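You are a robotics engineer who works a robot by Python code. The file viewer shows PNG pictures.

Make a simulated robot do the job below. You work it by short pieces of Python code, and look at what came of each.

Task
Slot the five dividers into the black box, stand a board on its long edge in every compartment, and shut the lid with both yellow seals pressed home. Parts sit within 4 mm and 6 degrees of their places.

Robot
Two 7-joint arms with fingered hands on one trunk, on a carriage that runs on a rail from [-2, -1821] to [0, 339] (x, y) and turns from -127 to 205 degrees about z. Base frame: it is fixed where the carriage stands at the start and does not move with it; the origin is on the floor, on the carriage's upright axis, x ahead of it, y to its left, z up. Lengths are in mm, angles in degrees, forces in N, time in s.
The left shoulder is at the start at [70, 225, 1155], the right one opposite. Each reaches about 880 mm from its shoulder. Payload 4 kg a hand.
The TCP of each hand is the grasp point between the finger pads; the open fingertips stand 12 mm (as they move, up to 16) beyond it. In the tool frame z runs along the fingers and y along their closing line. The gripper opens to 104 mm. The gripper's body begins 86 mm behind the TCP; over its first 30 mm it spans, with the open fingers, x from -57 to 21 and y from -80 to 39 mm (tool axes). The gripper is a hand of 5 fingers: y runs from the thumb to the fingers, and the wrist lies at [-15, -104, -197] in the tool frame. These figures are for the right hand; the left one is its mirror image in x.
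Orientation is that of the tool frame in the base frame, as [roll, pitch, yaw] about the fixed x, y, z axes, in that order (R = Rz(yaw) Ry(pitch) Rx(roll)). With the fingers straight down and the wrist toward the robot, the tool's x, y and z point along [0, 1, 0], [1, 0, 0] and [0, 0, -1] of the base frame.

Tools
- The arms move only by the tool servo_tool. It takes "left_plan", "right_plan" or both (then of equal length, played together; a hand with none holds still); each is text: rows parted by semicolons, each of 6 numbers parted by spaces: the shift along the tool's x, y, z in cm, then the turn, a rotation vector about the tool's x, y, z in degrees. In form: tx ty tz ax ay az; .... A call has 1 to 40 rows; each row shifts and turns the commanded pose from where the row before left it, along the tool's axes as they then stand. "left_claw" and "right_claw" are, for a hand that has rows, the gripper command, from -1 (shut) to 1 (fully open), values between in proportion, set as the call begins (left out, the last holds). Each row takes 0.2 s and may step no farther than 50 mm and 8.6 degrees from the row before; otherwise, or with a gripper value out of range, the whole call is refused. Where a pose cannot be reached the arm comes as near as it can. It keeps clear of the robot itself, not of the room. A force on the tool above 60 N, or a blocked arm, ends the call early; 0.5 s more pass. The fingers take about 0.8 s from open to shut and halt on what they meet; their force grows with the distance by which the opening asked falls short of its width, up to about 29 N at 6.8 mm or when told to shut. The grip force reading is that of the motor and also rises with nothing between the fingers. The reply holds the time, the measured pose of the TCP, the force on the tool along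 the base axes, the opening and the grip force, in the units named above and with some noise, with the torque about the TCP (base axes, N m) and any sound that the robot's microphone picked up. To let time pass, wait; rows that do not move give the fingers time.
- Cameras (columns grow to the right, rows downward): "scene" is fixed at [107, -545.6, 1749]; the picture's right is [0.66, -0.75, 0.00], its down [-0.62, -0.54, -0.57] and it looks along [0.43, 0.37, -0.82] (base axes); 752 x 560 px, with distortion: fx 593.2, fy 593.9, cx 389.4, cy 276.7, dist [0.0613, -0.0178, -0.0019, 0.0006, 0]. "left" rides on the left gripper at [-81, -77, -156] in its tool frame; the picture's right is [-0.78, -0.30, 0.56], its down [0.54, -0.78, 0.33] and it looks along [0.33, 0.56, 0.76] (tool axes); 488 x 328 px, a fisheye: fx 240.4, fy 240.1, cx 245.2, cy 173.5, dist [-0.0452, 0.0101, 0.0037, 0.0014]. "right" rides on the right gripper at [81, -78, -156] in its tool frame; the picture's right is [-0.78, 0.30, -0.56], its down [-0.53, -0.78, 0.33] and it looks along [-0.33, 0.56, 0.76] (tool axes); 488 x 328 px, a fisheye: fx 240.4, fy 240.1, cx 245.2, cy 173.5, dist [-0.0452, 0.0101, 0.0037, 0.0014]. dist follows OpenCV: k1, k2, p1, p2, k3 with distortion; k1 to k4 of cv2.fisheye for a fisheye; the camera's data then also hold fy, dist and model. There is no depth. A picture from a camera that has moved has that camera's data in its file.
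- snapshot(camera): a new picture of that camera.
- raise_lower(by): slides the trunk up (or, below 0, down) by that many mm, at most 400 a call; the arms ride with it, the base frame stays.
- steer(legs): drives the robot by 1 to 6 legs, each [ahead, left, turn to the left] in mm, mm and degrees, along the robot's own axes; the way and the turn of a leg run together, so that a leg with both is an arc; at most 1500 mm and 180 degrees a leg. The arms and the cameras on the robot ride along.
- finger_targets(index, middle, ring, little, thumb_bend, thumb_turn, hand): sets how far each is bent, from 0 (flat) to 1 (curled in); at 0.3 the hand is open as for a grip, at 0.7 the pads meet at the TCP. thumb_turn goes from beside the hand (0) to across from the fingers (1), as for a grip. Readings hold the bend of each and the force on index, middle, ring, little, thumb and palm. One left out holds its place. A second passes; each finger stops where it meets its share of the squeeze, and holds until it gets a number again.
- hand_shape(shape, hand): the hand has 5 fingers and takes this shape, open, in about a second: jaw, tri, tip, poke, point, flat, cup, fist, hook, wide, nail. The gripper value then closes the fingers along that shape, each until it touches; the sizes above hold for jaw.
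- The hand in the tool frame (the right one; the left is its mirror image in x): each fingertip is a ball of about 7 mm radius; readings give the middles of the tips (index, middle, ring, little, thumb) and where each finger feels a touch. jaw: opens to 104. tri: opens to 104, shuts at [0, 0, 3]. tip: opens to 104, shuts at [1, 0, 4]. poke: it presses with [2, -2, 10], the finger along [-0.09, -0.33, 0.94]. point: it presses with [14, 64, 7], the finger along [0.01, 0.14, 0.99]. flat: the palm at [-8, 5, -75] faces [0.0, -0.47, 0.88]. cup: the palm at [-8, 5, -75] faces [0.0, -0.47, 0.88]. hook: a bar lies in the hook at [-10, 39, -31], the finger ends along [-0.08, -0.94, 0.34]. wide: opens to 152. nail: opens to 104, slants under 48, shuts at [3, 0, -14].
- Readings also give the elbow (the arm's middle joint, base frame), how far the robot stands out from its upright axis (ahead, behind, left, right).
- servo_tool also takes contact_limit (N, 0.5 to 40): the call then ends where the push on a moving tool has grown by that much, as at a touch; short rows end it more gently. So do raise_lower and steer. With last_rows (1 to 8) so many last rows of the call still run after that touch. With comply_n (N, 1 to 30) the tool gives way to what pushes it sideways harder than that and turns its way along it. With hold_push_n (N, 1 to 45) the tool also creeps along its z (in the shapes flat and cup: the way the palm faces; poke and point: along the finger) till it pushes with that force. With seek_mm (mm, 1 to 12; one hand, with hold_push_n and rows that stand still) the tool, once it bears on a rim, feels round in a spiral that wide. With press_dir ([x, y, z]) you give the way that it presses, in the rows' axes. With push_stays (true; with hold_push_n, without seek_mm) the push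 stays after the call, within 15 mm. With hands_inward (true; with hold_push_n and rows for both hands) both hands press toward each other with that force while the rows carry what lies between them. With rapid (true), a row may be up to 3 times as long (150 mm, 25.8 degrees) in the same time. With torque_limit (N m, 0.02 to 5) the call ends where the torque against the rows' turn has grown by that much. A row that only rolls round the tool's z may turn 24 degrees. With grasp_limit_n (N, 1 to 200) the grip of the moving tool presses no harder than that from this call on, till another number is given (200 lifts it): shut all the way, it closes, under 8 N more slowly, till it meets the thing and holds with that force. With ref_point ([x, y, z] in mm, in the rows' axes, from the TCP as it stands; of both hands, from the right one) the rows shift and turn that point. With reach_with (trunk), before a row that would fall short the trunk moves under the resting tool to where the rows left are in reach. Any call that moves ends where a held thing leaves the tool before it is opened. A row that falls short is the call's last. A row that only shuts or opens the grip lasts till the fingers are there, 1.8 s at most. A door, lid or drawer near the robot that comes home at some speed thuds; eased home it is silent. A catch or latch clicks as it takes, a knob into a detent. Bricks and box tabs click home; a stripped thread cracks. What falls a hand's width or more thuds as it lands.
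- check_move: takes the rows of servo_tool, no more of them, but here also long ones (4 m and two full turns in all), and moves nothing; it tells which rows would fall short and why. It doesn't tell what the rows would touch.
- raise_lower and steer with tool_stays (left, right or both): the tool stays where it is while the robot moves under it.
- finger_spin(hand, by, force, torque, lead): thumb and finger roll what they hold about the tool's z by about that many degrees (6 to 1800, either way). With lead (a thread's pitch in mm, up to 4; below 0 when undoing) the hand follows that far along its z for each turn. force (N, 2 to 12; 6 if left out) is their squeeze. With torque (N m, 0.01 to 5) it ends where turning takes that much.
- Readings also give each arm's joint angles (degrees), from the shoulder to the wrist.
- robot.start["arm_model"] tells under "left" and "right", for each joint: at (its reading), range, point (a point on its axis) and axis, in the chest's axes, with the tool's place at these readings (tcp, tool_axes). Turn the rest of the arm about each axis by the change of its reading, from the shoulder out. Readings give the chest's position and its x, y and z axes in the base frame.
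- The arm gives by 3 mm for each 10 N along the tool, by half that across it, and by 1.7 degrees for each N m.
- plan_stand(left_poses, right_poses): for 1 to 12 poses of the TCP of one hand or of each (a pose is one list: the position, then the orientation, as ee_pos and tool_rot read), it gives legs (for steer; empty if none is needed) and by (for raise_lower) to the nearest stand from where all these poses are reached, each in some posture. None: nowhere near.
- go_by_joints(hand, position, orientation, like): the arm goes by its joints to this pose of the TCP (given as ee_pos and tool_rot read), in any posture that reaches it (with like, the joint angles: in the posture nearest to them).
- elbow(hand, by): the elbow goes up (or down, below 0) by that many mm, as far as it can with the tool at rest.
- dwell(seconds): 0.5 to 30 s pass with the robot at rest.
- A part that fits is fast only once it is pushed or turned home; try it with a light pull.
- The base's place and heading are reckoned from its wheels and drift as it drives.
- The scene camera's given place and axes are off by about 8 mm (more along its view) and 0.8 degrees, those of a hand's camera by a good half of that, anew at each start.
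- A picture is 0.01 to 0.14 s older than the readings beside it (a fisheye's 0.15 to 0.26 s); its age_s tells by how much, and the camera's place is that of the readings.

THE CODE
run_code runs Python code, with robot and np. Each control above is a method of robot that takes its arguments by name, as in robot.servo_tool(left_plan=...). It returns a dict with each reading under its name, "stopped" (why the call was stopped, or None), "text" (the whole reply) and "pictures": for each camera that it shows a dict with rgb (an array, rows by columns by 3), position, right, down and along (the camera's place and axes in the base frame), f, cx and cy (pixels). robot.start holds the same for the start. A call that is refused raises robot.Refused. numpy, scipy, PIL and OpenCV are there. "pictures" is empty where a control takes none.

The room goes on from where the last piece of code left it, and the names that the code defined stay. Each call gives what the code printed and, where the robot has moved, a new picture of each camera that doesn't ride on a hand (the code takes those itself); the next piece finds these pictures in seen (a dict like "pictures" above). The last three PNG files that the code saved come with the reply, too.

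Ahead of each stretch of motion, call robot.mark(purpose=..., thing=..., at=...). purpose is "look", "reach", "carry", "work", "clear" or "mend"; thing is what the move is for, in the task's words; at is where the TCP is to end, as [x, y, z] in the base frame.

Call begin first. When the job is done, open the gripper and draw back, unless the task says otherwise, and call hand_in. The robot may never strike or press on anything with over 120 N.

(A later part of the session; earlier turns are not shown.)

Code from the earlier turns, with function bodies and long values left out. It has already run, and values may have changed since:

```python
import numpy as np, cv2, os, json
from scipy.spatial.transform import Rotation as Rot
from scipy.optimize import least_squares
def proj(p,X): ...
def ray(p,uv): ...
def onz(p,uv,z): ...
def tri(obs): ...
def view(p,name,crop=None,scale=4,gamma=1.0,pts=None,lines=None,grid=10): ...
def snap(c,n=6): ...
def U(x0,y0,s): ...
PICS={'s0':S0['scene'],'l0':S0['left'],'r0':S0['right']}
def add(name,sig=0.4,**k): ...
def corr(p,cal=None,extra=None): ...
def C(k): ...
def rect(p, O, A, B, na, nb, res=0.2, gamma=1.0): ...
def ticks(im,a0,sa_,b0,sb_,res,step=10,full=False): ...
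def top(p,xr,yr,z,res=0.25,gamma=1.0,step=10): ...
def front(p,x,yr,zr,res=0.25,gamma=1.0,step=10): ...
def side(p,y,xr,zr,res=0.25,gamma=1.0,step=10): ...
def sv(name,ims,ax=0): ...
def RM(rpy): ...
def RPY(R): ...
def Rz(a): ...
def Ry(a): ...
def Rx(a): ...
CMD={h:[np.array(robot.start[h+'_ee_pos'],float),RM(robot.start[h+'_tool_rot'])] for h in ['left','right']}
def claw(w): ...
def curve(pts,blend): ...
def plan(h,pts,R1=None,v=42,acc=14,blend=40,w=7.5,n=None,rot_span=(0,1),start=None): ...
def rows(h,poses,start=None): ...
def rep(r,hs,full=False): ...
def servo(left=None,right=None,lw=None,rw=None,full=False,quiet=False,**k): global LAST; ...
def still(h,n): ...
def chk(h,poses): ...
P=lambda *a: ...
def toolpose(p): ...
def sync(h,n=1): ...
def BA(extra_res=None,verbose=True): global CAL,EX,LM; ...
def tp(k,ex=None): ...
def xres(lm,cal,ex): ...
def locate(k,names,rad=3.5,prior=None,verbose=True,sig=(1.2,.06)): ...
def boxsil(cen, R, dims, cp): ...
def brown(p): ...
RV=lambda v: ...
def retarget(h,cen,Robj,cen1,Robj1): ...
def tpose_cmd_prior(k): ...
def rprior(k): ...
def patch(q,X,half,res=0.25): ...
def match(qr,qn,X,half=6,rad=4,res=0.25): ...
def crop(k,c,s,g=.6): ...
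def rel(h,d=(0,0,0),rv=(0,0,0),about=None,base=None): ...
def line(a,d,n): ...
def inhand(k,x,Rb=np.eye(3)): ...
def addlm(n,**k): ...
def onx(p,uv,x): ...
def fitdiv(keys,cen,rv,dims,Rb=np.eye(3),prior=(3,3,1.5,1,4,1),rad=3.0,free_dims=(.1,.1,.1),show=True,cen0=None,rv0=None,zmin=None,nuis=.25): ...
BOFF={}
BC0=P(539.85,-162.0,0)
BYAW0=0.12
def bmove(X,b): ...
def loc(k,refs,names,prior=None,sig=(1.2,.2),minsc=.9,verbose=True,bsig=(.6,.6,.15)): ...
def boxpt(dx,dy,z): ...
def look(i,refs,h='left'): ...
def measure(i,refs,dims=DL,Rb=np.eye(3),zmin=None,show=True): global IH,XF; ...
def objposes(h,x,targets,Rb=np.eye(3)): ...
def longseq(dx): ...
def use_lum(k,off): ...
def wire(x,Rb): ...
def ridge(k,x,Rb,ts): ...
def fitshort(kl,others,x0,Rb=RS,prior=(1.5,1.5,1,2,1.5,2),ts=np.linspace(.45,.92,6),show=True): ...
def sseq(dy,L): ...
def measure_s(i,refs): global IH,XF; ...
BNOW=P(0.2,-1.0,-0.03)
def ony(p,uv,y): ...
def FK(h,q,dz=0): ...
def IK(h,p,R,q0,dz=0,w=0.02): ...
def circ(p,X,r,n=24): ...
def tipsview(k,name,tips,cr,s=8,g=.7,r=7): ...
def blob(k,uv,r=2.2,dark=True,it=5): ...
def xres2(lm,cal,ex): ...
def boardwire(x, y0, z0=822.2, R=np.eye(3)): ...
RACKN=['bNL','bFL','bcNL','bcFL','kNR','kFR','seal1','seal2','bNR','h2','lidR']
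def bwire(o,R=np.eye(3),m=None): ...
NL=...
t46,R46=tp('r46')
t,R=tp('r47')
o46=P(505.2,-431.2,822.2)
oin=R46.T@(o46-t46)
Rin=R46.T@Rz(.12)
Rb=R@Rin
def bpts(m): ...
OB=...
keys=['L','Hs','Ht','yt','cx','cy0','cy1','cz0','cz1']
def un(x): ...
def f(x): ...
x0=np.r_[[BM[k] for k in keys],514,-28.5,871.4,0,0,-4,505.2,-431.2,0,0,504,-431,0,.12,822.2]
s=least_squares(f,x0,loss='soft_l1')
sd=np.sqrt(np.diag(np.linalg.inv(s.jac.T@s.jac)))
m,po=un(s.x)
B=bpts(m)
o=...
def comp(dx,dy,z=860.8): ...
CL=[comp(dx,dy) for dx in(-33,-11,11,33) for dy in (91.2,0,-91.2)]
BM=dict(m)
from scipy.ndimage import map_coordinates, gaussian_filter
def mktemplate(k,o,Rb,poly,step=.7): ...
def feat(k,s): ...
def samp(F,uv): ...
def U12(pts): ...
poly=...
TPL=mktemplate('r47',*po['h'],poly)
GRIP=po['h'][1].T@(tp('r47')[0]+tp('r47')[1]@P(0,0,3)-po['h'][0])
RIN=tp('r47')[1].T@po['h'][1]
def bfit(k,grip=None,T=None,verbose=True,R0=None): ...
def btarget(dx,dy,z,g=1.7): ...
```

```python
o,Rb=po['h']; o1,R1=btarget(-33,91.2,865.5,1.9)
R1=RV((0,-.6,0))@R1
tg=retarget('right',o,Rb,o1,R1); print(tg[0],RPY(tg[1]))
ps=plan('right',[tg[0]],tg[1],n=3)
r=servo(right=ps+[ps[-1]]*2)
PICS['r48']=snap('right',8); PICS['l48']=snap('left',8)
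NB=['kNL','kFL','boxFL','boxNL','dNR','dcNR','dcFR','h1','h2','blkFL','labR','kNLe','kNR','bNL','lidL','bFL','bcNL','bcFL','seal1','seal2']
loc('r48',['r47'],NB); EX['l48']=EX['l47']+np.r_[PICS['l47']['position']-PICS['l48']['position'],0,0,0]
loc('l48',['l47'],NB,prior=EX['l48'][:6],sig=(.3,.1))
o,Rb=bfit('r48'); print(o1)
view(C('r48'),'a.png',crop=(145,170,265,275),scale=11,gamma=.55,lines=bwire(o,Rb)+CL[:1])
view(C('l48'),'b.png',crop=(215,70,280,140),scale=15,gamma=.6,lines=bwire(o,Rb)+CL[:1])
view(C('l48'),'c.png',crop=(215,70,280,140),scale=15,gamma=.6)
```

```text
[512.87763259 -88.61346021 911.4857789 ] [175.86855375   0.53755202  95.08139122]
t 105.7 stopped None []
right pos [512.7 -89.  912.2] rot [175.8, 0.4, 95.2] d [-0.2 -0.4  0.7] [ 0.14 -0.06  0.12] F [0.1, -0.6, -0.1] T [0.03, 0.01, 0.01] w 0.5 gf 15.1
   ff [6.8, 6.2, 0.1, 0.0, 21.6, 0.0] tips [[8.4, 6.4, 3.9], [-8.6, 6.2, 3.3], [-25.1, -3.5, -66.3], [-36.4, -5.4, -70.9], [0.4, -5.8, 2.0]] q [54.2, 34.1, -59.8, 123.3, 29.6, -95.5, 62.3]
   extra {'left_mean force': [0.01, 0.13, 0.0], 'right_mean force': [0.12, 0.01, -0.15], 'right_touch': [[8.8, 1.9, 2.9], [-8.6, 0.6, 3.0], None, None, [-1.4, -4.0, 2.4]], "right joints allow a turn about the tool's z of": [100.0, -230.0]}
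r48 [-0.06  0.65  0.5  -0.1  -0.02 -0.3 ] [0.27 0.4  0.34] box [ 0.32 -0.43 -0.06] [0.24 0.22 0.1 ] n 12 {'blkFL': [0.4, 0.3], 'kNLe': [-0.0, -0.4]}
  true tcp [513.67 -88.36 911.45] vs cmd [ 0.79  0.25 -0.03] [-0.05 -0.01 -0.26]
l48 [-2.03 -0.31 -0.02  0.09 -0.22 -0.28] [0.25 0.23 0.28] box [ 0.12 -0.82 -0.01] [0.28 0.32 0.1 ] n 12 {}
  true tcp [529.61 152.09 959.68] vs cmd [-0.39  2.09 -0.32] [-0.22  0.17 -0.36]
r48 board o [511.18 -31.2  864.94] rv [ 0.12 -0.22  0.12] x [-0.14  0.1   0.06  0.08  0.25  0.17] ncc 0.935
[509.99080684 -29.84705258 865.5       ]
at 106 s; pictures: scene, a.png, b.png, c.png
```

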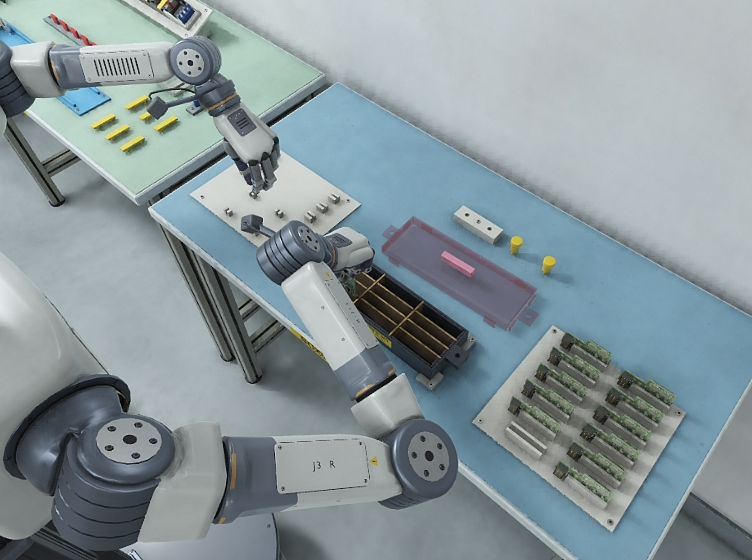

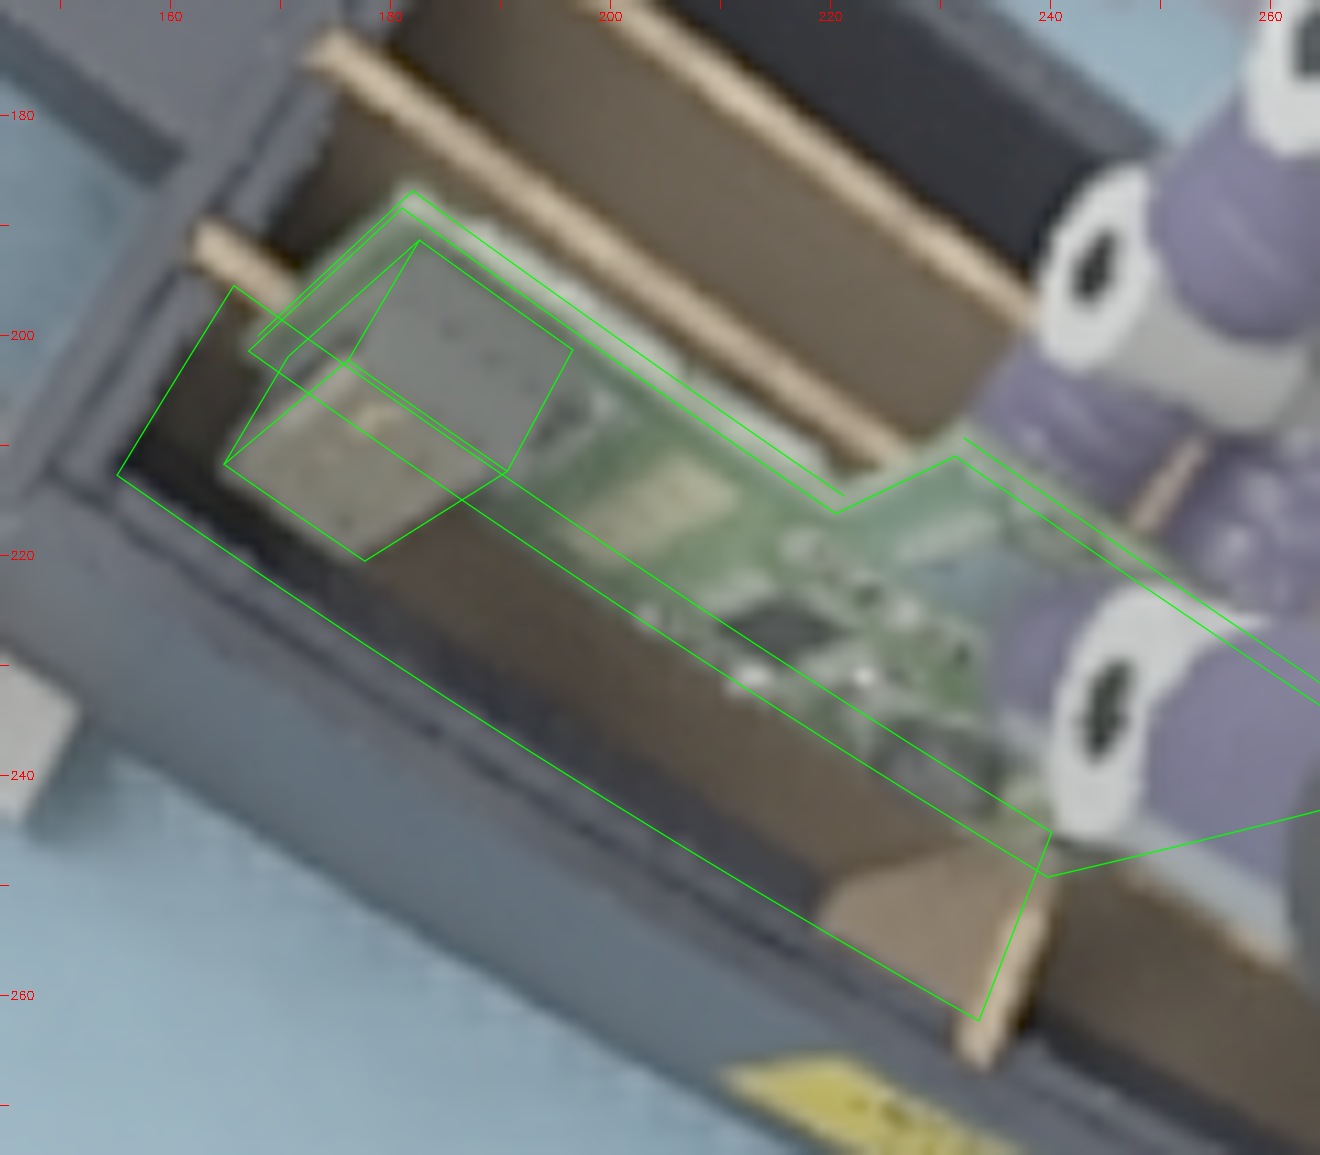

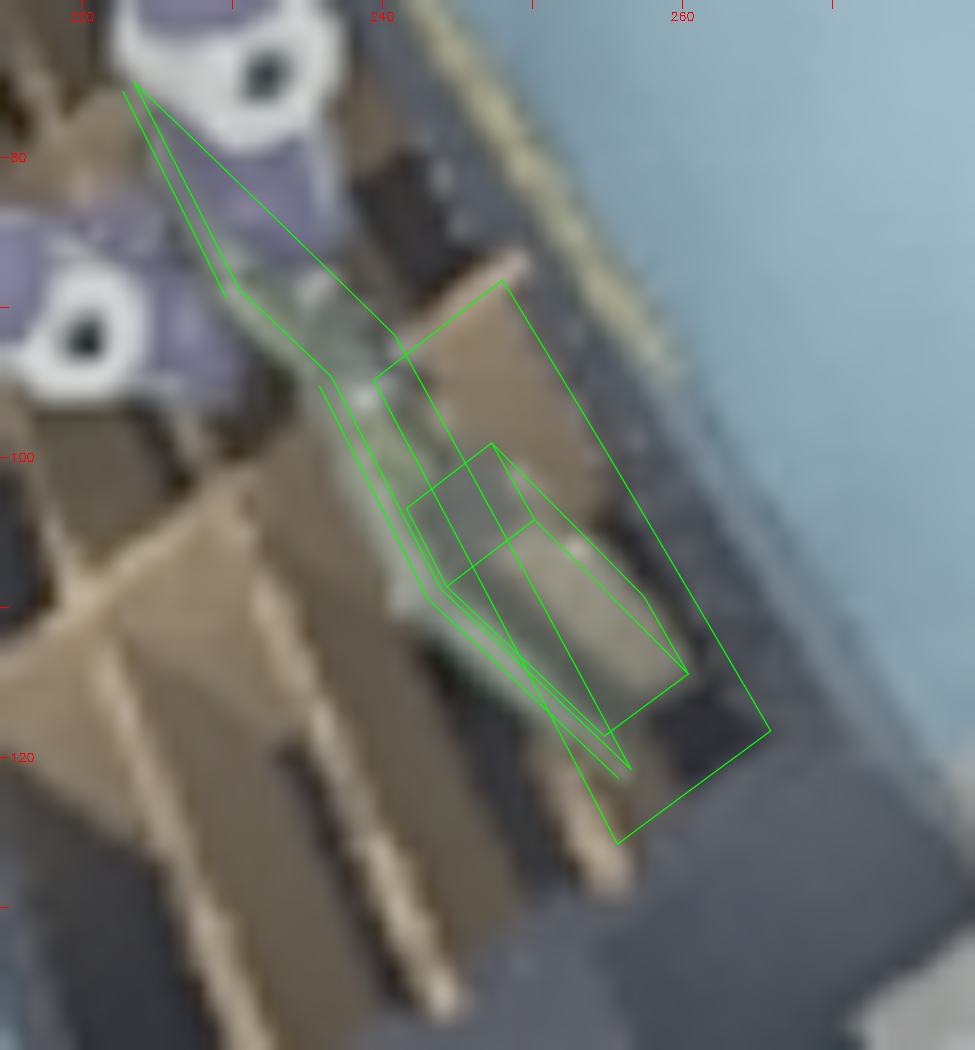

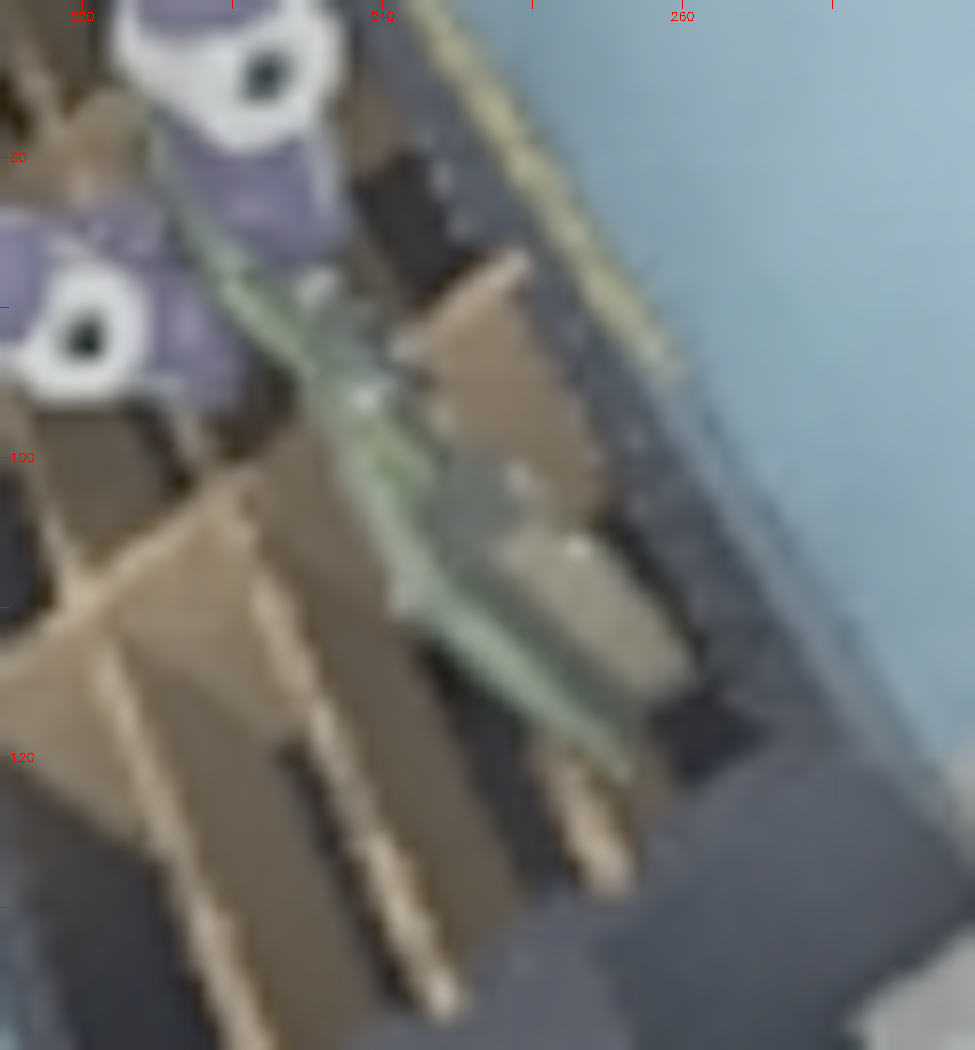

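```python
def btarget(dx,dy,z,g=1.7,b=None):
    wall=dx-9.5 if dx>-30 else -43.35
    b=np.array(BNOW if b is None else b)
    return BC0+P(b[0],b[1],z)+Rz(BYAW0+b[2])@P(wall+g+11.6,dy+42,0),Rz(BYAW0+b[2])
o1,R1=btarget(-33,91.2,864,1.8,BOFF['r48']); d=o1-o; print(d)
a=rel('right',(d[0],d[1],-1))
dz=873.3-tp('r48')[0][2]+1
ps=[a]+line(a,(0,0,dz),8)
r=servo(right=ps+[ps[-1]],contact_limit=3)
if r['stopped']: r=servo(right=still('right',1))
PICS['r49']=snap('right',8); PICS['l49']=snap('left',8)
loc('r49',['r48','r47'],NB); loc('l49',['l47','l48'],NB,prior=EX['l47']+np.r_[PICS['l47']['position']-PICS['l49']['position'],0,0,0],sig=(.3,.1))
t,R=tp('r49'); Rb=R@RIN; o=t+R@P(0,0,3)-Rb@GRIP; print(o)
view(C('r49'),'a.png',crop=(145,150,285,275),scale=10,gamma=.55,lines=bwire(o,Rb))
view(C('l49'),'b.png',crop=(210,70,285,145),scale=14,gamma=.6)
```

```text
[-1.08688721  1.94041203 -0.94265199]
t 107.9 stopped None []
right pos [510.8 -85.9 872.9] rot [175.8, 0.4, 95.0] d [-1.   0.8 -0.4] [ 0.14 -0.06 -0.08] F [-0.6, -0.1, 0.2] T [-0.02, 0.02, -0.02] w 0.2 gf 14.7
   ff [7.1, 5.8, 0.0, 0.1, 22.2, 0.1] tips [[8.4, 6.4, 3.9], [-8.4, 4.8, 2.9], [-25.1, -3.5, -66.3], [-36.4, -5.4, -70.9], [0.4, -6.7, 2.1]] q [50.6, 34.8, -63.3, 121.8, 24.9, -90.8, 63.7]
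   extra {'right_touch': [[9.7, 2.3, 3.2], [-7.6, 1.0, 2.7], None, None, [-1.1, -4.3, 2.3]], "right joints allow a turn about the tool's z of": [30.0, -230.0]}
r49 [ 0.67  0.63  3.21  0.13 -0.13  0.01] [0.24 0.41 0.44] box [ 0.04 -0.38 -0.21] [0.36 0.21 0.11] n 11 {'boxFL': [-0.1, -0.5], 'boxNL': [0.4, 0.1], 'blkFL': [-0.4, -0.0]}
  true tcp [512.68 -85.62 874.4 ] vs cmd [0.89 1.05 1.06] [ 0.18 -0.09  0.01]
l49 [-2.14  0.06 -0.01  0.07 -0.24 -0.3 ] [0.25 0.24 0.28] box [ 0.3  -1.26  0.01] [0.38 0.36 0.13] n 10 {'boxNL': [0.3, 1.0], 'kNLe': [0.5, -0.6]}
  true tcp [529.53 152.21 959.73] vs cmd [-0.47  2.21 -0.27] [-0.23  0.14 -0.38]
[510.19526324 -28.23860941 828.08457798]
at 108 s; pictures: scene, a.png, b.png
```

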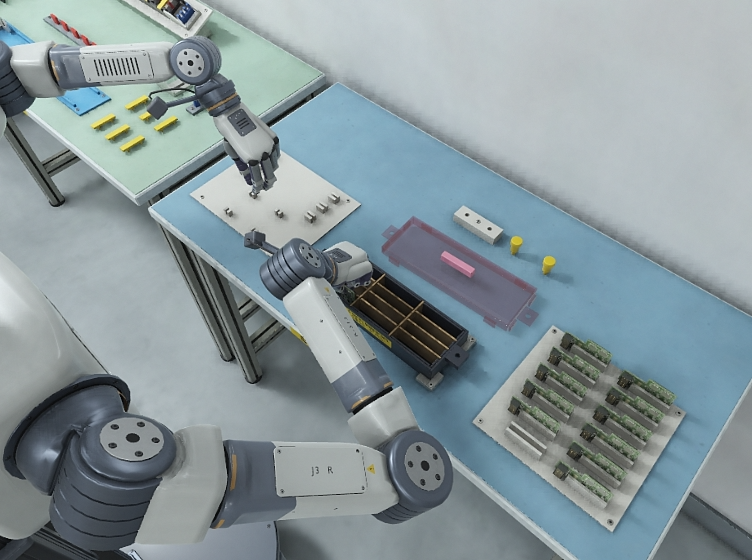

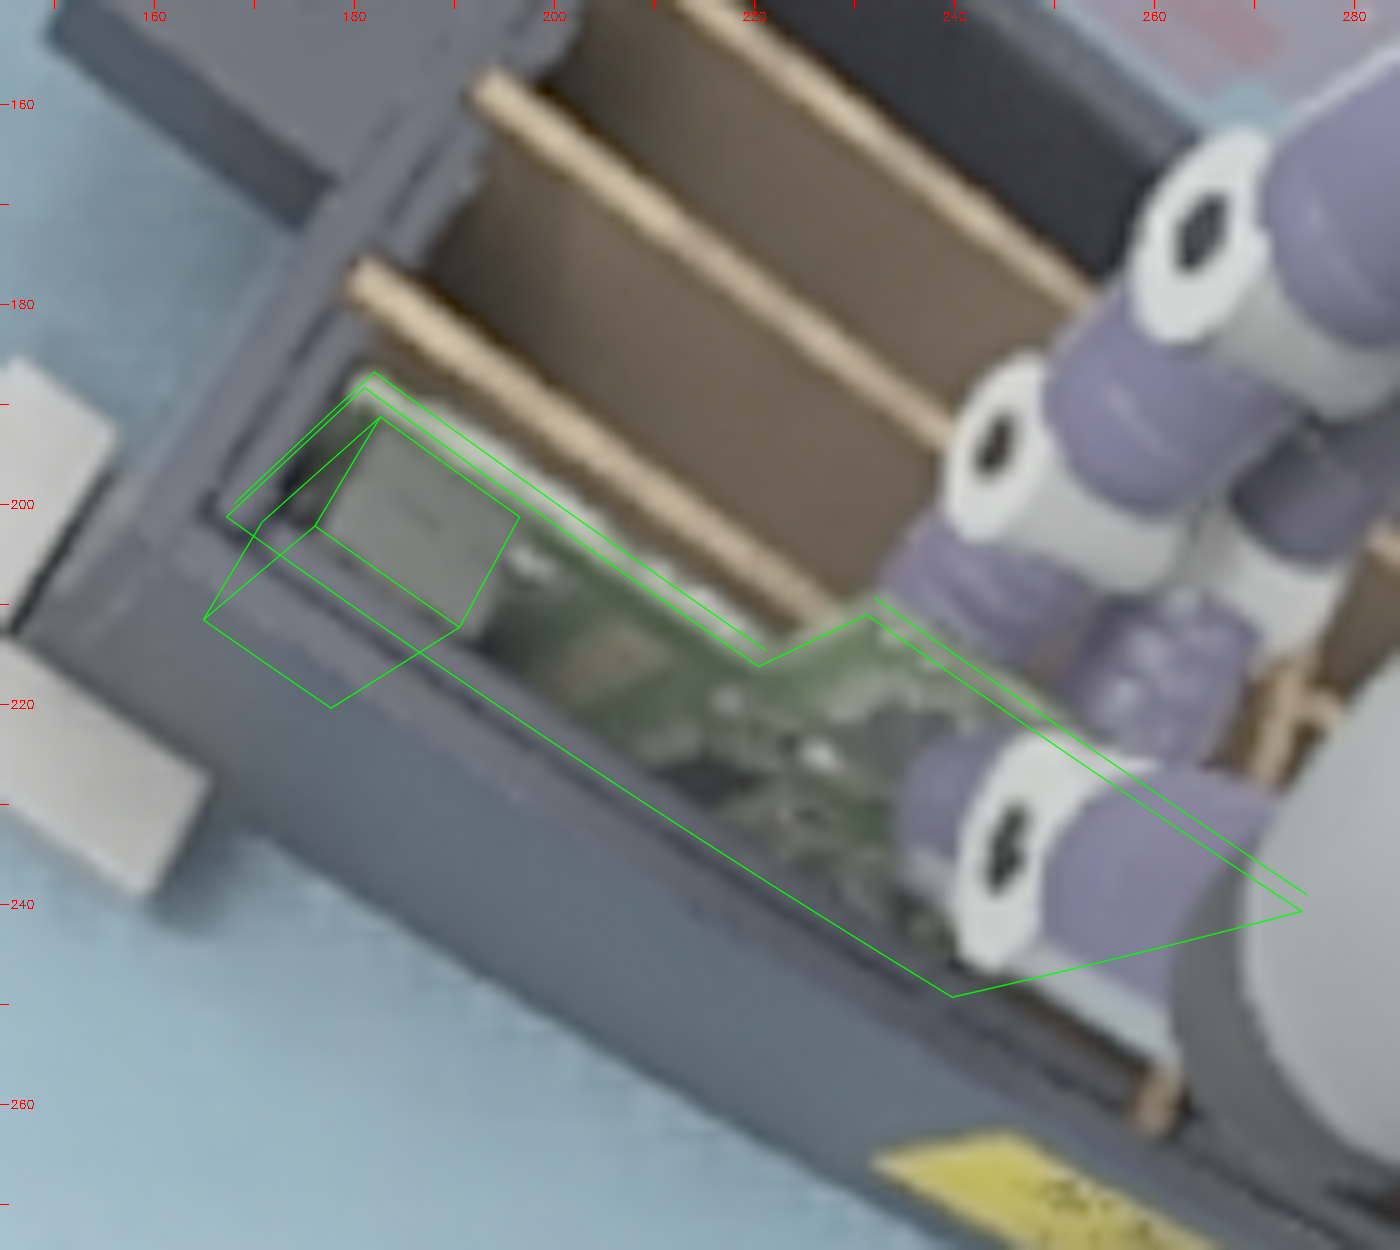

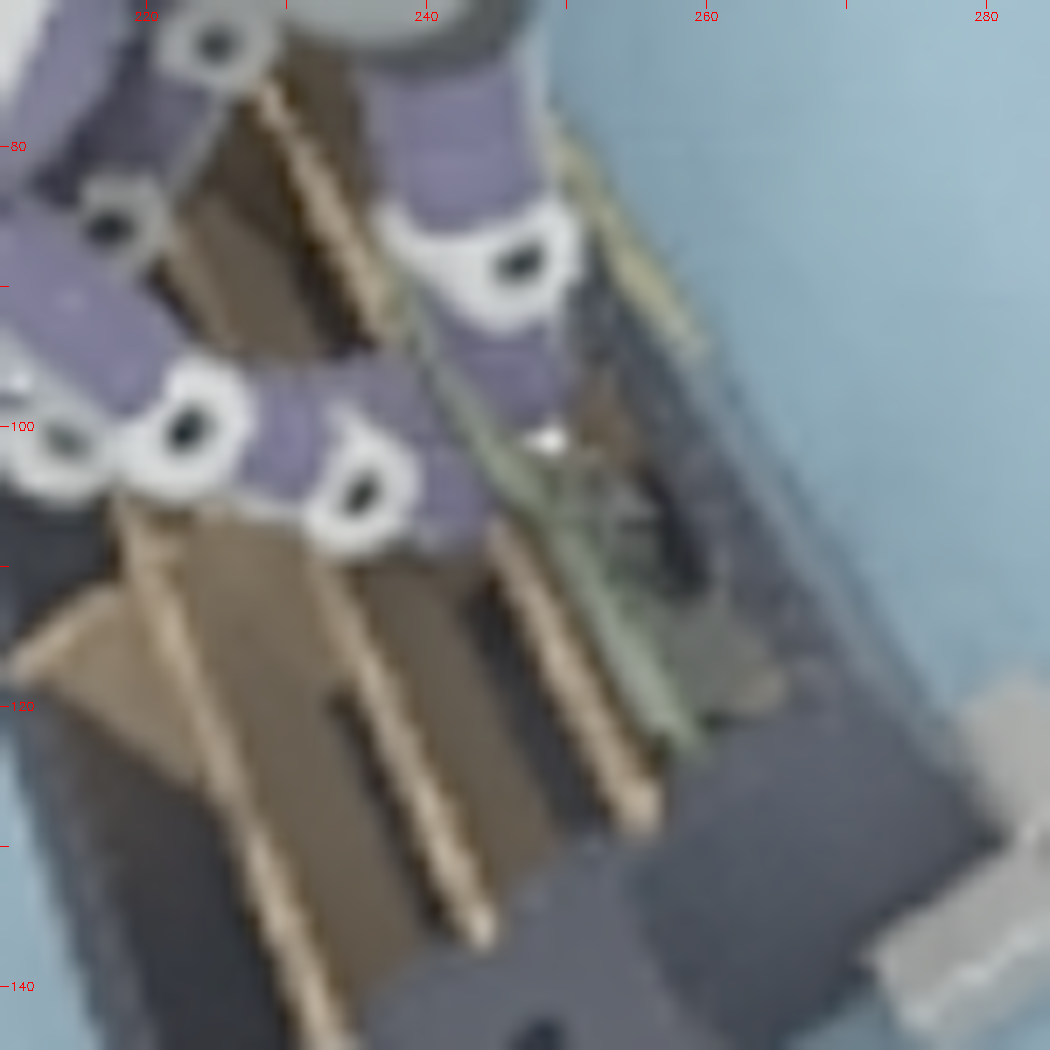

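```python
robot.mark(purpose='clear',thing='first board',at=[512,-86,872])
ps=[rel('right',(0,0,-.8))]*3
r=servo(right=ps,rw=6)
print([l for l in r['text'].split('\n') if 'sound' in l or 'heard' in l])
PICS['r50']=snap('right',8); PICS['l50']=snap('left',8)
loc('r50',['r49','r48','r47'],NB); loc('l50',['l47','l48'],NB,prior=EX['l47']+np.r_[PICS['l47']['position']-PICS['l50']['position'],0,0,0],sig=(.3,.1))
o1,R1=btarget(-33,91.2,822.4,1.8,BOFF['r50'])
view(C('r50'),'a.png',crop=(145,150,285,275),scale=10,gamma=.55,lines=bwire(o1,R1))
view(C('l50'),'b.png',crop=(210,70,285,145),scale=14,gamma=.6,lines=bwire(o1,R1))
```

```text
t 109.3 stopped None []
right pos [511.8 -86.3 872. ] rot [175.8, 0.4, 95.0] d [ 0.   0.4 -0.5] [ 0.14 -0.06 -0.08] F [-0.3, 0.3, 0.6] T [0.03, 0.0, 0.02] w 7.1 gf 0.1
   ff [0.2, 1.0, 0.0, 0.0, 0.4, 0.0] tips [[7.7, 10.3, 3.6], [-7.5, 8.0, 3.5], [-25.1, -3.5, -66.3], [-36.4, -5.4, -70.9], [-0.2, -10.3, 1.6]] q [50.5, 34.8, -63.3, 121.8, 24.8, -90.8, 63.7]
   extra {'left_mean force': [0.26, 0.01, 0.16], 'right_mean force': [-0.07, 0.35, 0.32], 'right_touch': [None, [-12.4, 5.4, 9.3], None, None, [1.7, -4.3, 3.5]], "right joints allow a turn about the tool's z of": [30.0, -230.0]}
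[]
r50 [ 1.19  0.46  0.85  0.17 -0.13  0.02] [0.2  0.28 0.29] box [-0.01 -0.48 -0.14] [0.21 0.16 0.07] n 13 {'blkFL': [0.7, 0.4]}
  true tcp [512.21 -85.94 871.66] vs cmd [ 0.42  0.73 -0.87] [ 0.22 -0.08  0.04]
l50 [-2.   -0.12  0.01  0.09 -0.21 -0.29] [0.25 0.24 0.28] box [ 0.17 -1.31 -0.02] [0.35 0.31 0.12] n 10 {'kNLe': [0.2, -0.5]}
  true tcp [529.52 152.16 959.7 ] vs cmd [-0.48  2.16 -0.3 ] [-0.22  0.17 -0.38]
at 110 s; pictures: scene, a.png, b.png
```

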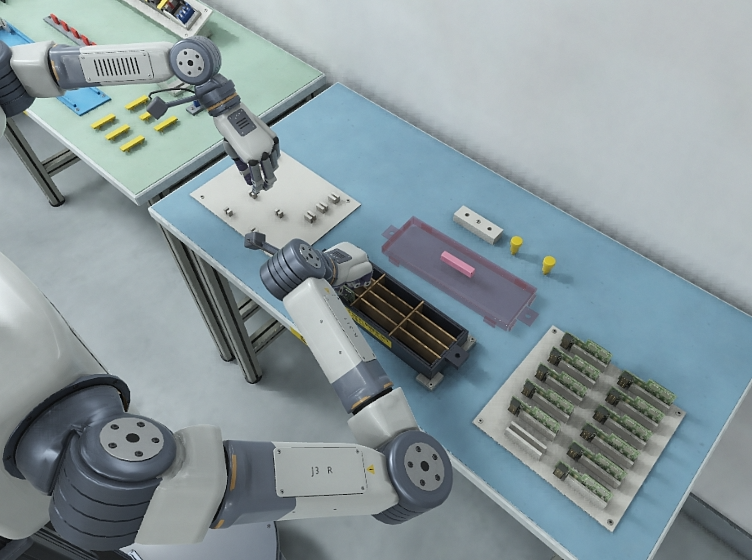

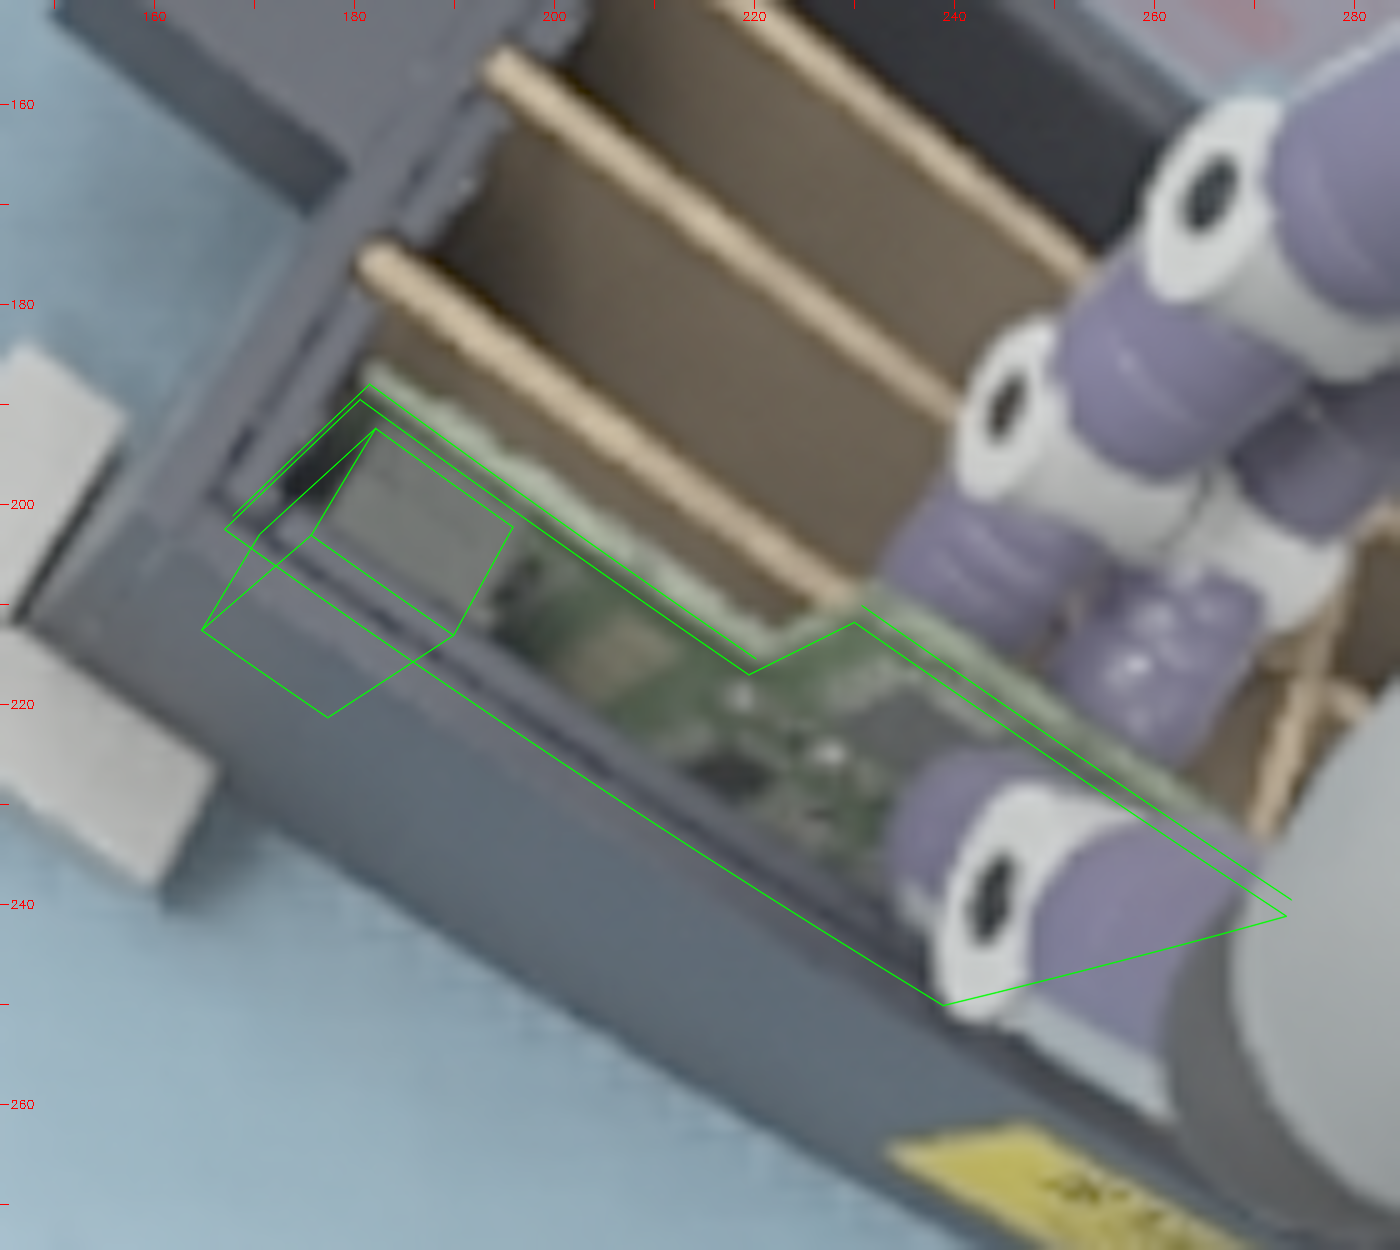

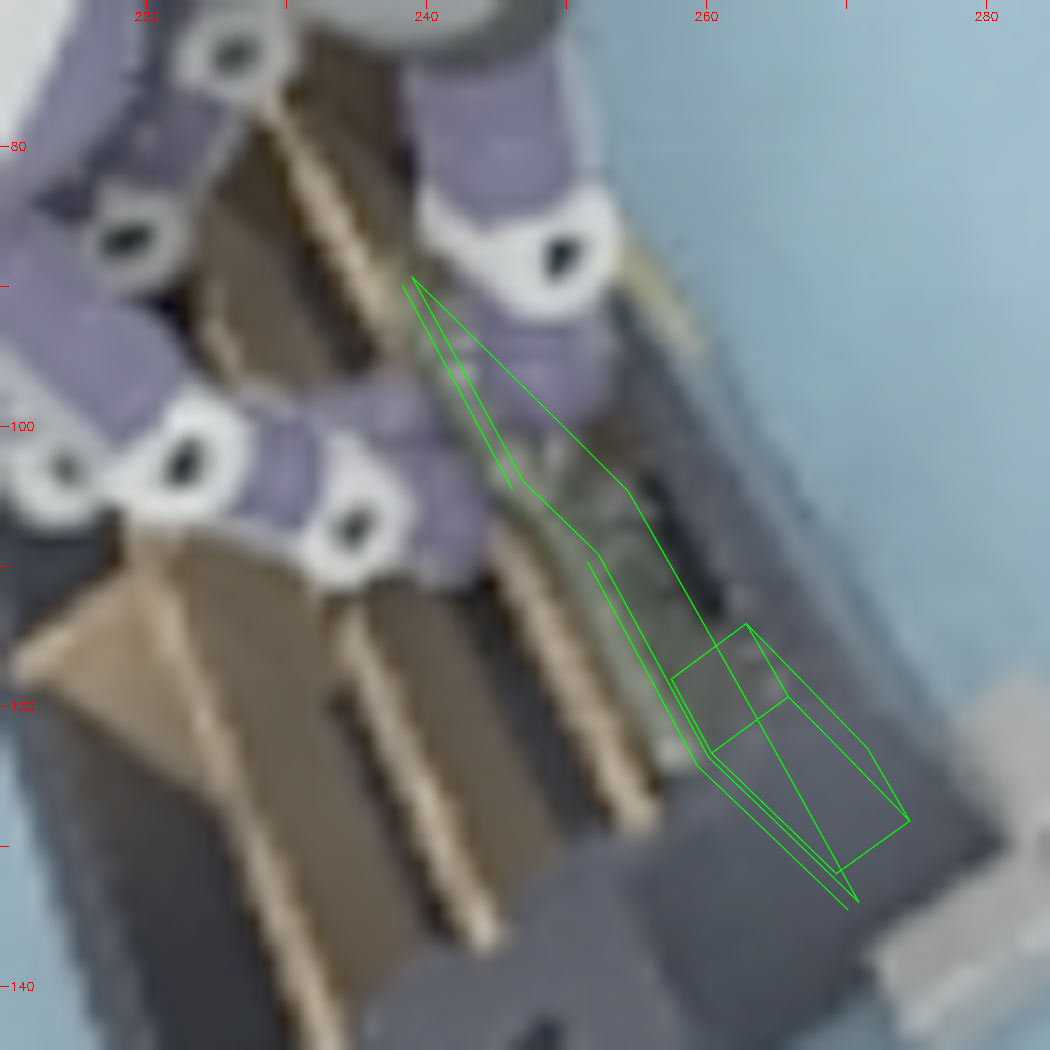

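```python
RG=CMD['right'][1].copy(); print(RPY(RG))
OFFR=P(1.2,.3,-.5)
def rackpose(i,col):
    o=P(504.13+40*i+.23*col,-430.94+.084*i-110*col,822.7)
    pc=o+P(1.7,-57.2,44.6)
    return pc-RG@P(0,0,3)
print(rackpose(1,0))
def goto_board(i,col,name,zt=902,rw=18):
    g=rackpose(i,col)-OFFR; p0=CMD['right'][0]
    robot.mark(purpose='reach',thing=name,at=[round(float(a),1) for a in g])
    pts=([P(p0[0],p0[1],zt)] if p0[2]<zt-12 else [])+[P(g[0],g[1]+60,zt),P(g[0],g[1],zt),g]
    ps=plan('right',pts,RG,v=46,acc=13,blend=22)
    return servo(right=ps+[ps[-1]],rw=rw)
r=goto_board(1,0,'second board')
def rackcheck(n,i,col):
    k='r%d'%n; PICS[k]=snap('right',6); loc(k,['r46','r45','r44'],RACKN); print('  to grasp',(rackpose(i,col)-tp(k)[0]).round(2))
    return k
rackcheck(51,1,0)
PICS['l51']=snap('left',8); PICS['s51']=snap('scene',6)
loc('l51',['l47','l48'],NB,prior=EX['l47']+np.r_[PICS['l47']['position']-PICS['l51']['position'],0,0,0],sig=(.3,.1))
view(C('r51'),'a.png',crop=(145,150,285,275),scale=8,gamma=.7,lines=bwire(P(544.13,-430.86,822.7),RV((0,-1.4,0))))
view(C('l51'),'b.png',crop=(220,75,285,140),scale=14,gamma=.6,lines=bwire(o1,R1))
view(C('s51'),'c.png',crop=(300,245,400,325),scale=11,gamma=.6,lines=bwire(o1,R1))
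```

```text
[175.86855375   0.53755202  95.08139122]
[ 545.61222841 -488.04718094  870.29207249]
t 113.0 stopped None []
right pos [ 544.  -488.7  871.3] rot [175.9, 0.5, 95.1] d [-0.4 -0.4  0.5] [0.03 0.03 0.02] F [-1.0, -0.3, 0.2] T [0.0, -0.01, 0.0] w 17.8 gf 0.0
   ff [0.1, 0.0, 0.0, 0.0, 0.1, 0.0] tips [[8.5, 16.0, 4.0], [-7.8, 15.7, 4.2], [-24.8, -7.4, -54.6], [-37.4, -8.5, -61.5], [0.1, -17.2, 2.8]] q [37.1, 82.9, -47.6, 96.9, 75.1, -39.9, 11.3]
   extra {"right joints allow a turn about the tool's z of": [170.0, -160.0]}
r51 [-0.07 -0.01  0.42 -0.13 -0.12 -0.  ] [0.32 0.53 0.5 ] box [ 0.2  -1.   -0.03] [0.6  0.6  0.15] n 7 {'lidR': [0.5, 0.1]}
  true tcp [ 545.   -488.66  870.98] vs cmd [ 0.59 -0.32  0.19] [-0.04 -0.09 -0.01]
  to grasp [ 0.61  0.62 -0.69]
l51 [-1.95 -0.02 -0.12  0.07 -0.2  -0.28] [0.25 0.22 0.28] box [ 0.25 -1.14  0.03] [0.28 0.33 0.11] n 12 {'boxNL': [0.1, 0.5]}
  true tcp [529.58 152.15 959.68] vs cmd [-0.42  2.15 -0.32] [-0.23  0.17 -0.36]
at 113 s; pictures: scene, a.png, b.png, c.png
```

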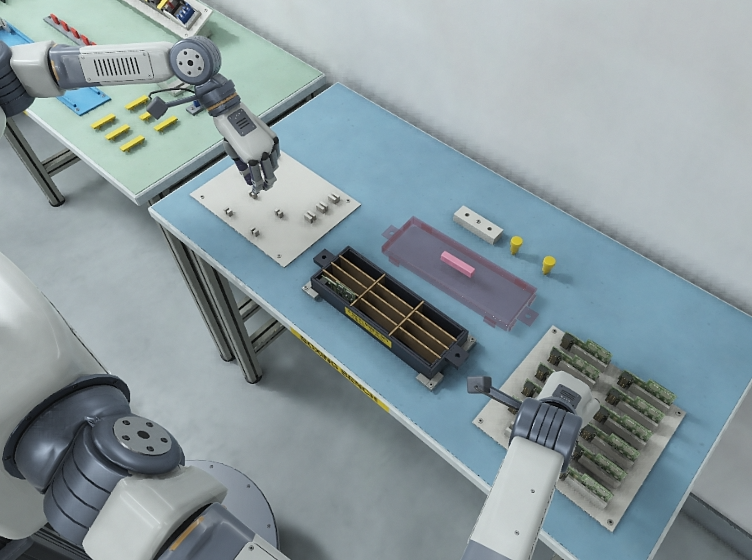

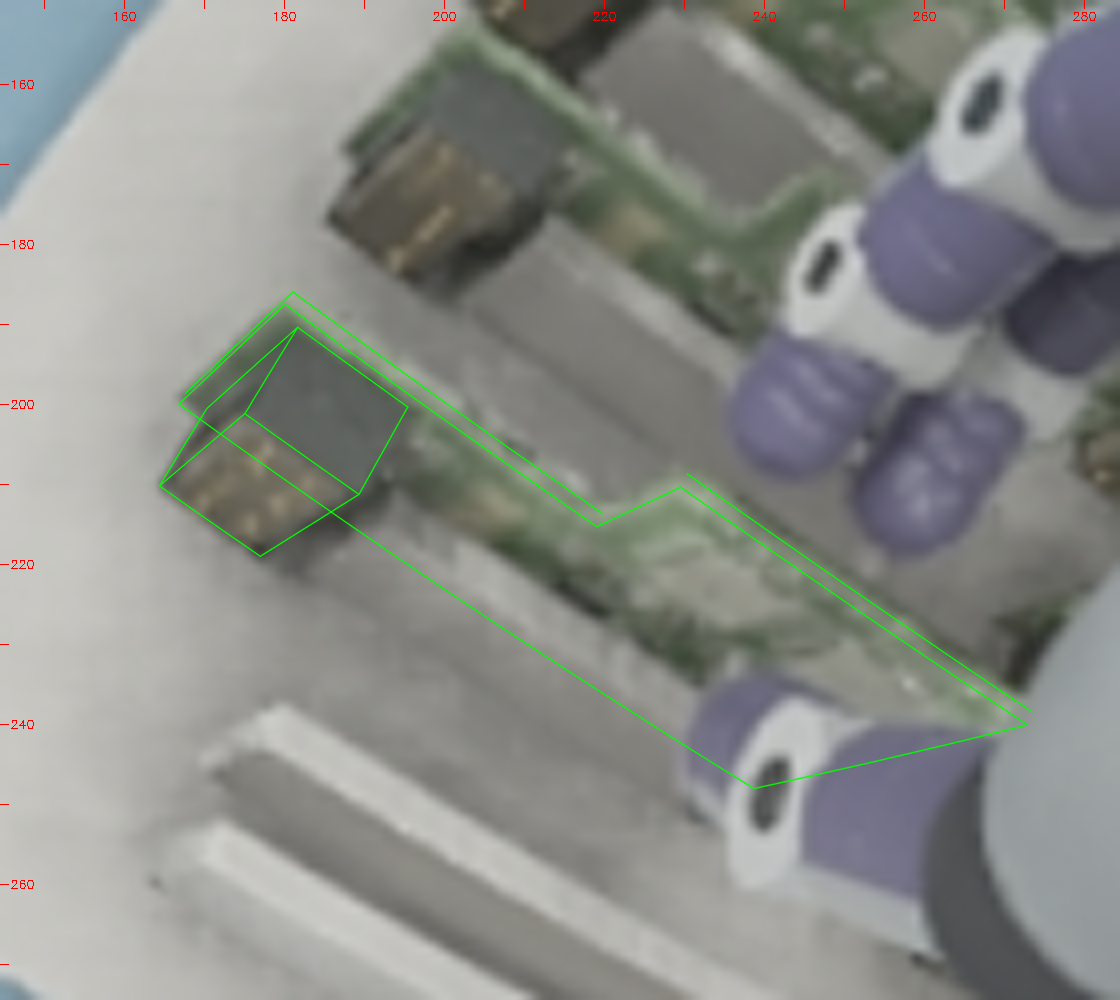

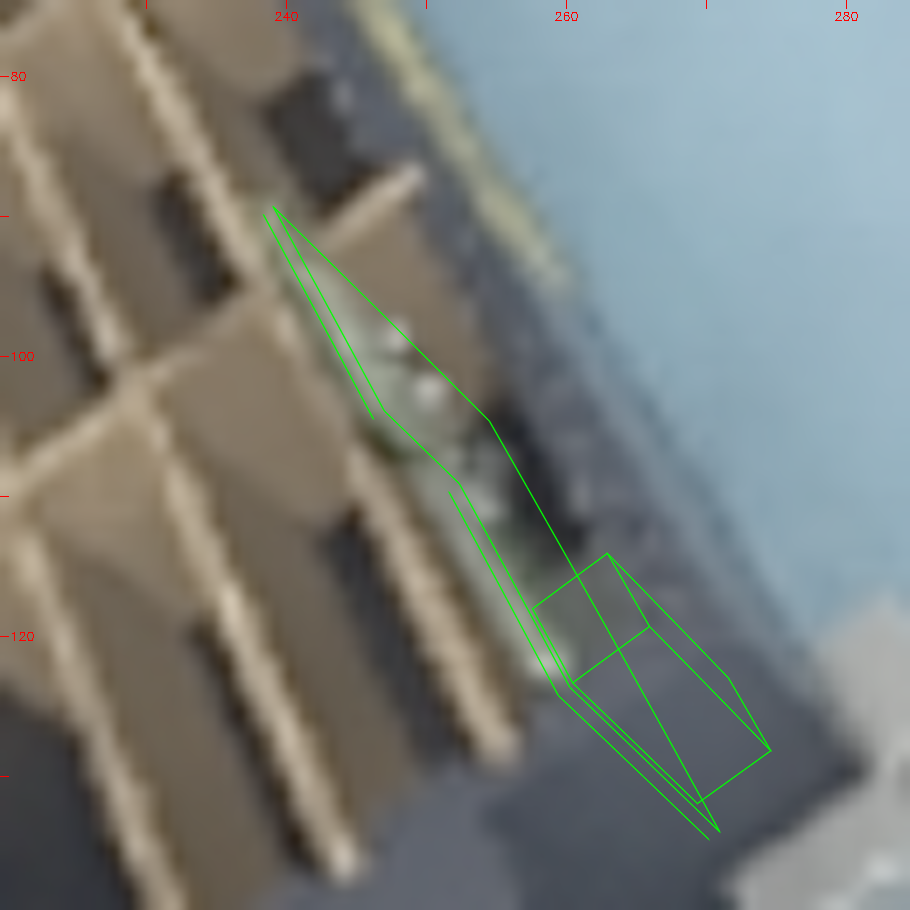

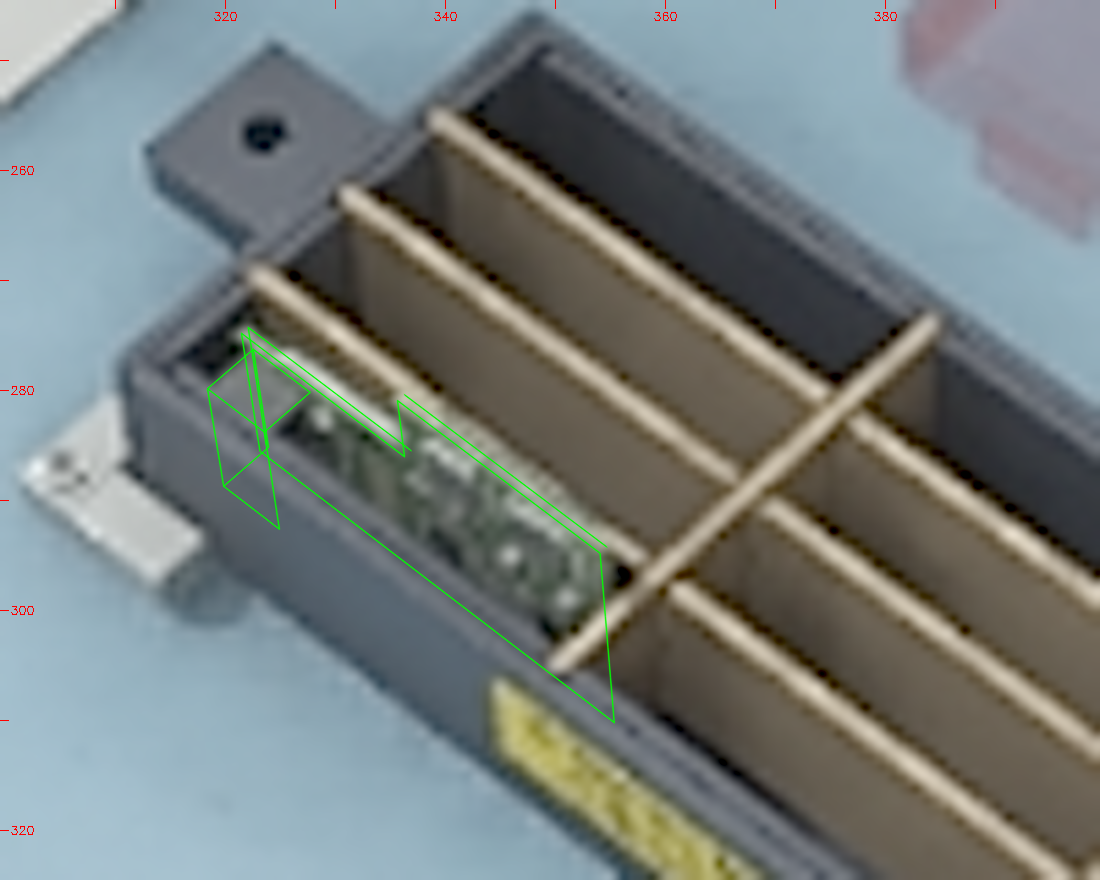

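```python
OFFB=P(.6,.7,0.)
BB=np.array([.15,-.5,-.1])
def pick_carry(name,dx,dy,kr,i,col,zt=930):
    g=GRIP+(tp(kr)[0]-rackpose(i,col))*P(0,1,1)+P(0,0,1.0)
    o1,R1=btarget(dx,dy,866,1.8,BB); Rh=R1@RIN.T; tgt=o1+R1@g-Rh@P(0,0,3)-OFFB
    robot.mark(purpose='carry',thing=name,at=[round(float(a),1) for a in tgt+P(0,0,-40)])
    p0=CMD['right'][0]
    ps=plan('right',[P(p0[0],p0[1],zt),P(tgt[0],tgt[1]-60,zt),tgt+P(0,0,zt-tgt[2]),tgt],Rh,v=46,acc=13,blend=28)
    r=servo(right=still('right',1)+ps+[ps[-1]]*2,rw=0,grasp_limit_n=15)
    return g
BREF=['r47','r48']
def boxcheck(n,dx,dy,g,show=True):
    k='r%d'%n; PICS[k]=snap('right',8); loc(k,BREF,NB); o,Rb=bfit(k,grip=g)
    o1,R1=btarget(dx,dy,o[2],1.8,BOFF[k]); print('  to target',(o1-o).round(2))
    kl='l%d'%n; PICS[kl]=snap('left',8); loc(kl,['l47','l48','l51'],NB,prior=EX['l47']+np.r_[PICS['l47']['position']-PICS[kl]['position'],0,0,0],sig=(.3,.1),verbose=False)
    view(C(k),'a.png',crop=(140,165,275,275),scale=8,gamma=.55,lines=bwire(o,Rb)+[comp(dx,dy)])
    u,v=proj(C(kl),o+P(0,-40,20))[0].astype(int)
    view(C(kl),'b.png',crop=(u-35,v-35,u+35,v+35),scale=12,gamma=.6,lines=bwire(o,Rb)+[comp(dx,dy)])
    return k,o,Rb
g=pick_carry('second board',-11,91.2,'r51',1,0)
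k,o,Rb=boxcheck(52,-11,91.2,g)
```

```text
t 117.3 stopped None []
right pos [535.5 -87.8 915.4] rot [176.2, 0.8, 94.9] d [ 0.5 -0.   1.2] [-0.2  -0.16  0.01] F [-0.5, 0.3, -0.5] T [-0.02, -0.04, 0.0] w 0.0 gf 14.5
   ff [6.9, 8.7, 0.0, 0.0, 19.1, 0.0] tips [[9.3, 7.2, 4.7], [-8.5, 5.7, 5.1], [-25.6, -4.9, -64.6], [-37.0, -5.7, -71.1], [0.2, -6.6, 4.3]] q [56.6, 33.3, -60.9, 118.8, 31.0, -93.3, 61.1]
   extra {'left_mean force': [-0.25, -0.29, 0.08], 'right_mean force': [-0.14, -0.05, -0.5], 'right_touch': [[10.9, 3.2, 4.2], [-8.5, 0.4, 3.6], None, None, [0.2, -3.2, 2.1]], "right joints allow a turn about the tool's z of": [100.0, -230.0]}
r52 [-0.14  0.01  0.49  0.09  0.04 -0.08] [0.36 0.52 0.47] box [ 0.14 -0.4  -0.14] [0.31 0.19 0.1 ] n 10 {}
  true tcp [535.51 -87.11 914.16] vs cmd [ 0.53  0.68 -0.08] [-0.15 -0.16  0.04]
r52 board o [535.14 -28.05 866.46] rv [ 0.88 -1.65 -1.17] x [ 0.18 -0.54  0.31  1.03 -1.49 -1.23] ncc 0.826
  to target [-2.19 -1.14  0.  ]
at 117 s; pictures: scene, a.png, b.png
```

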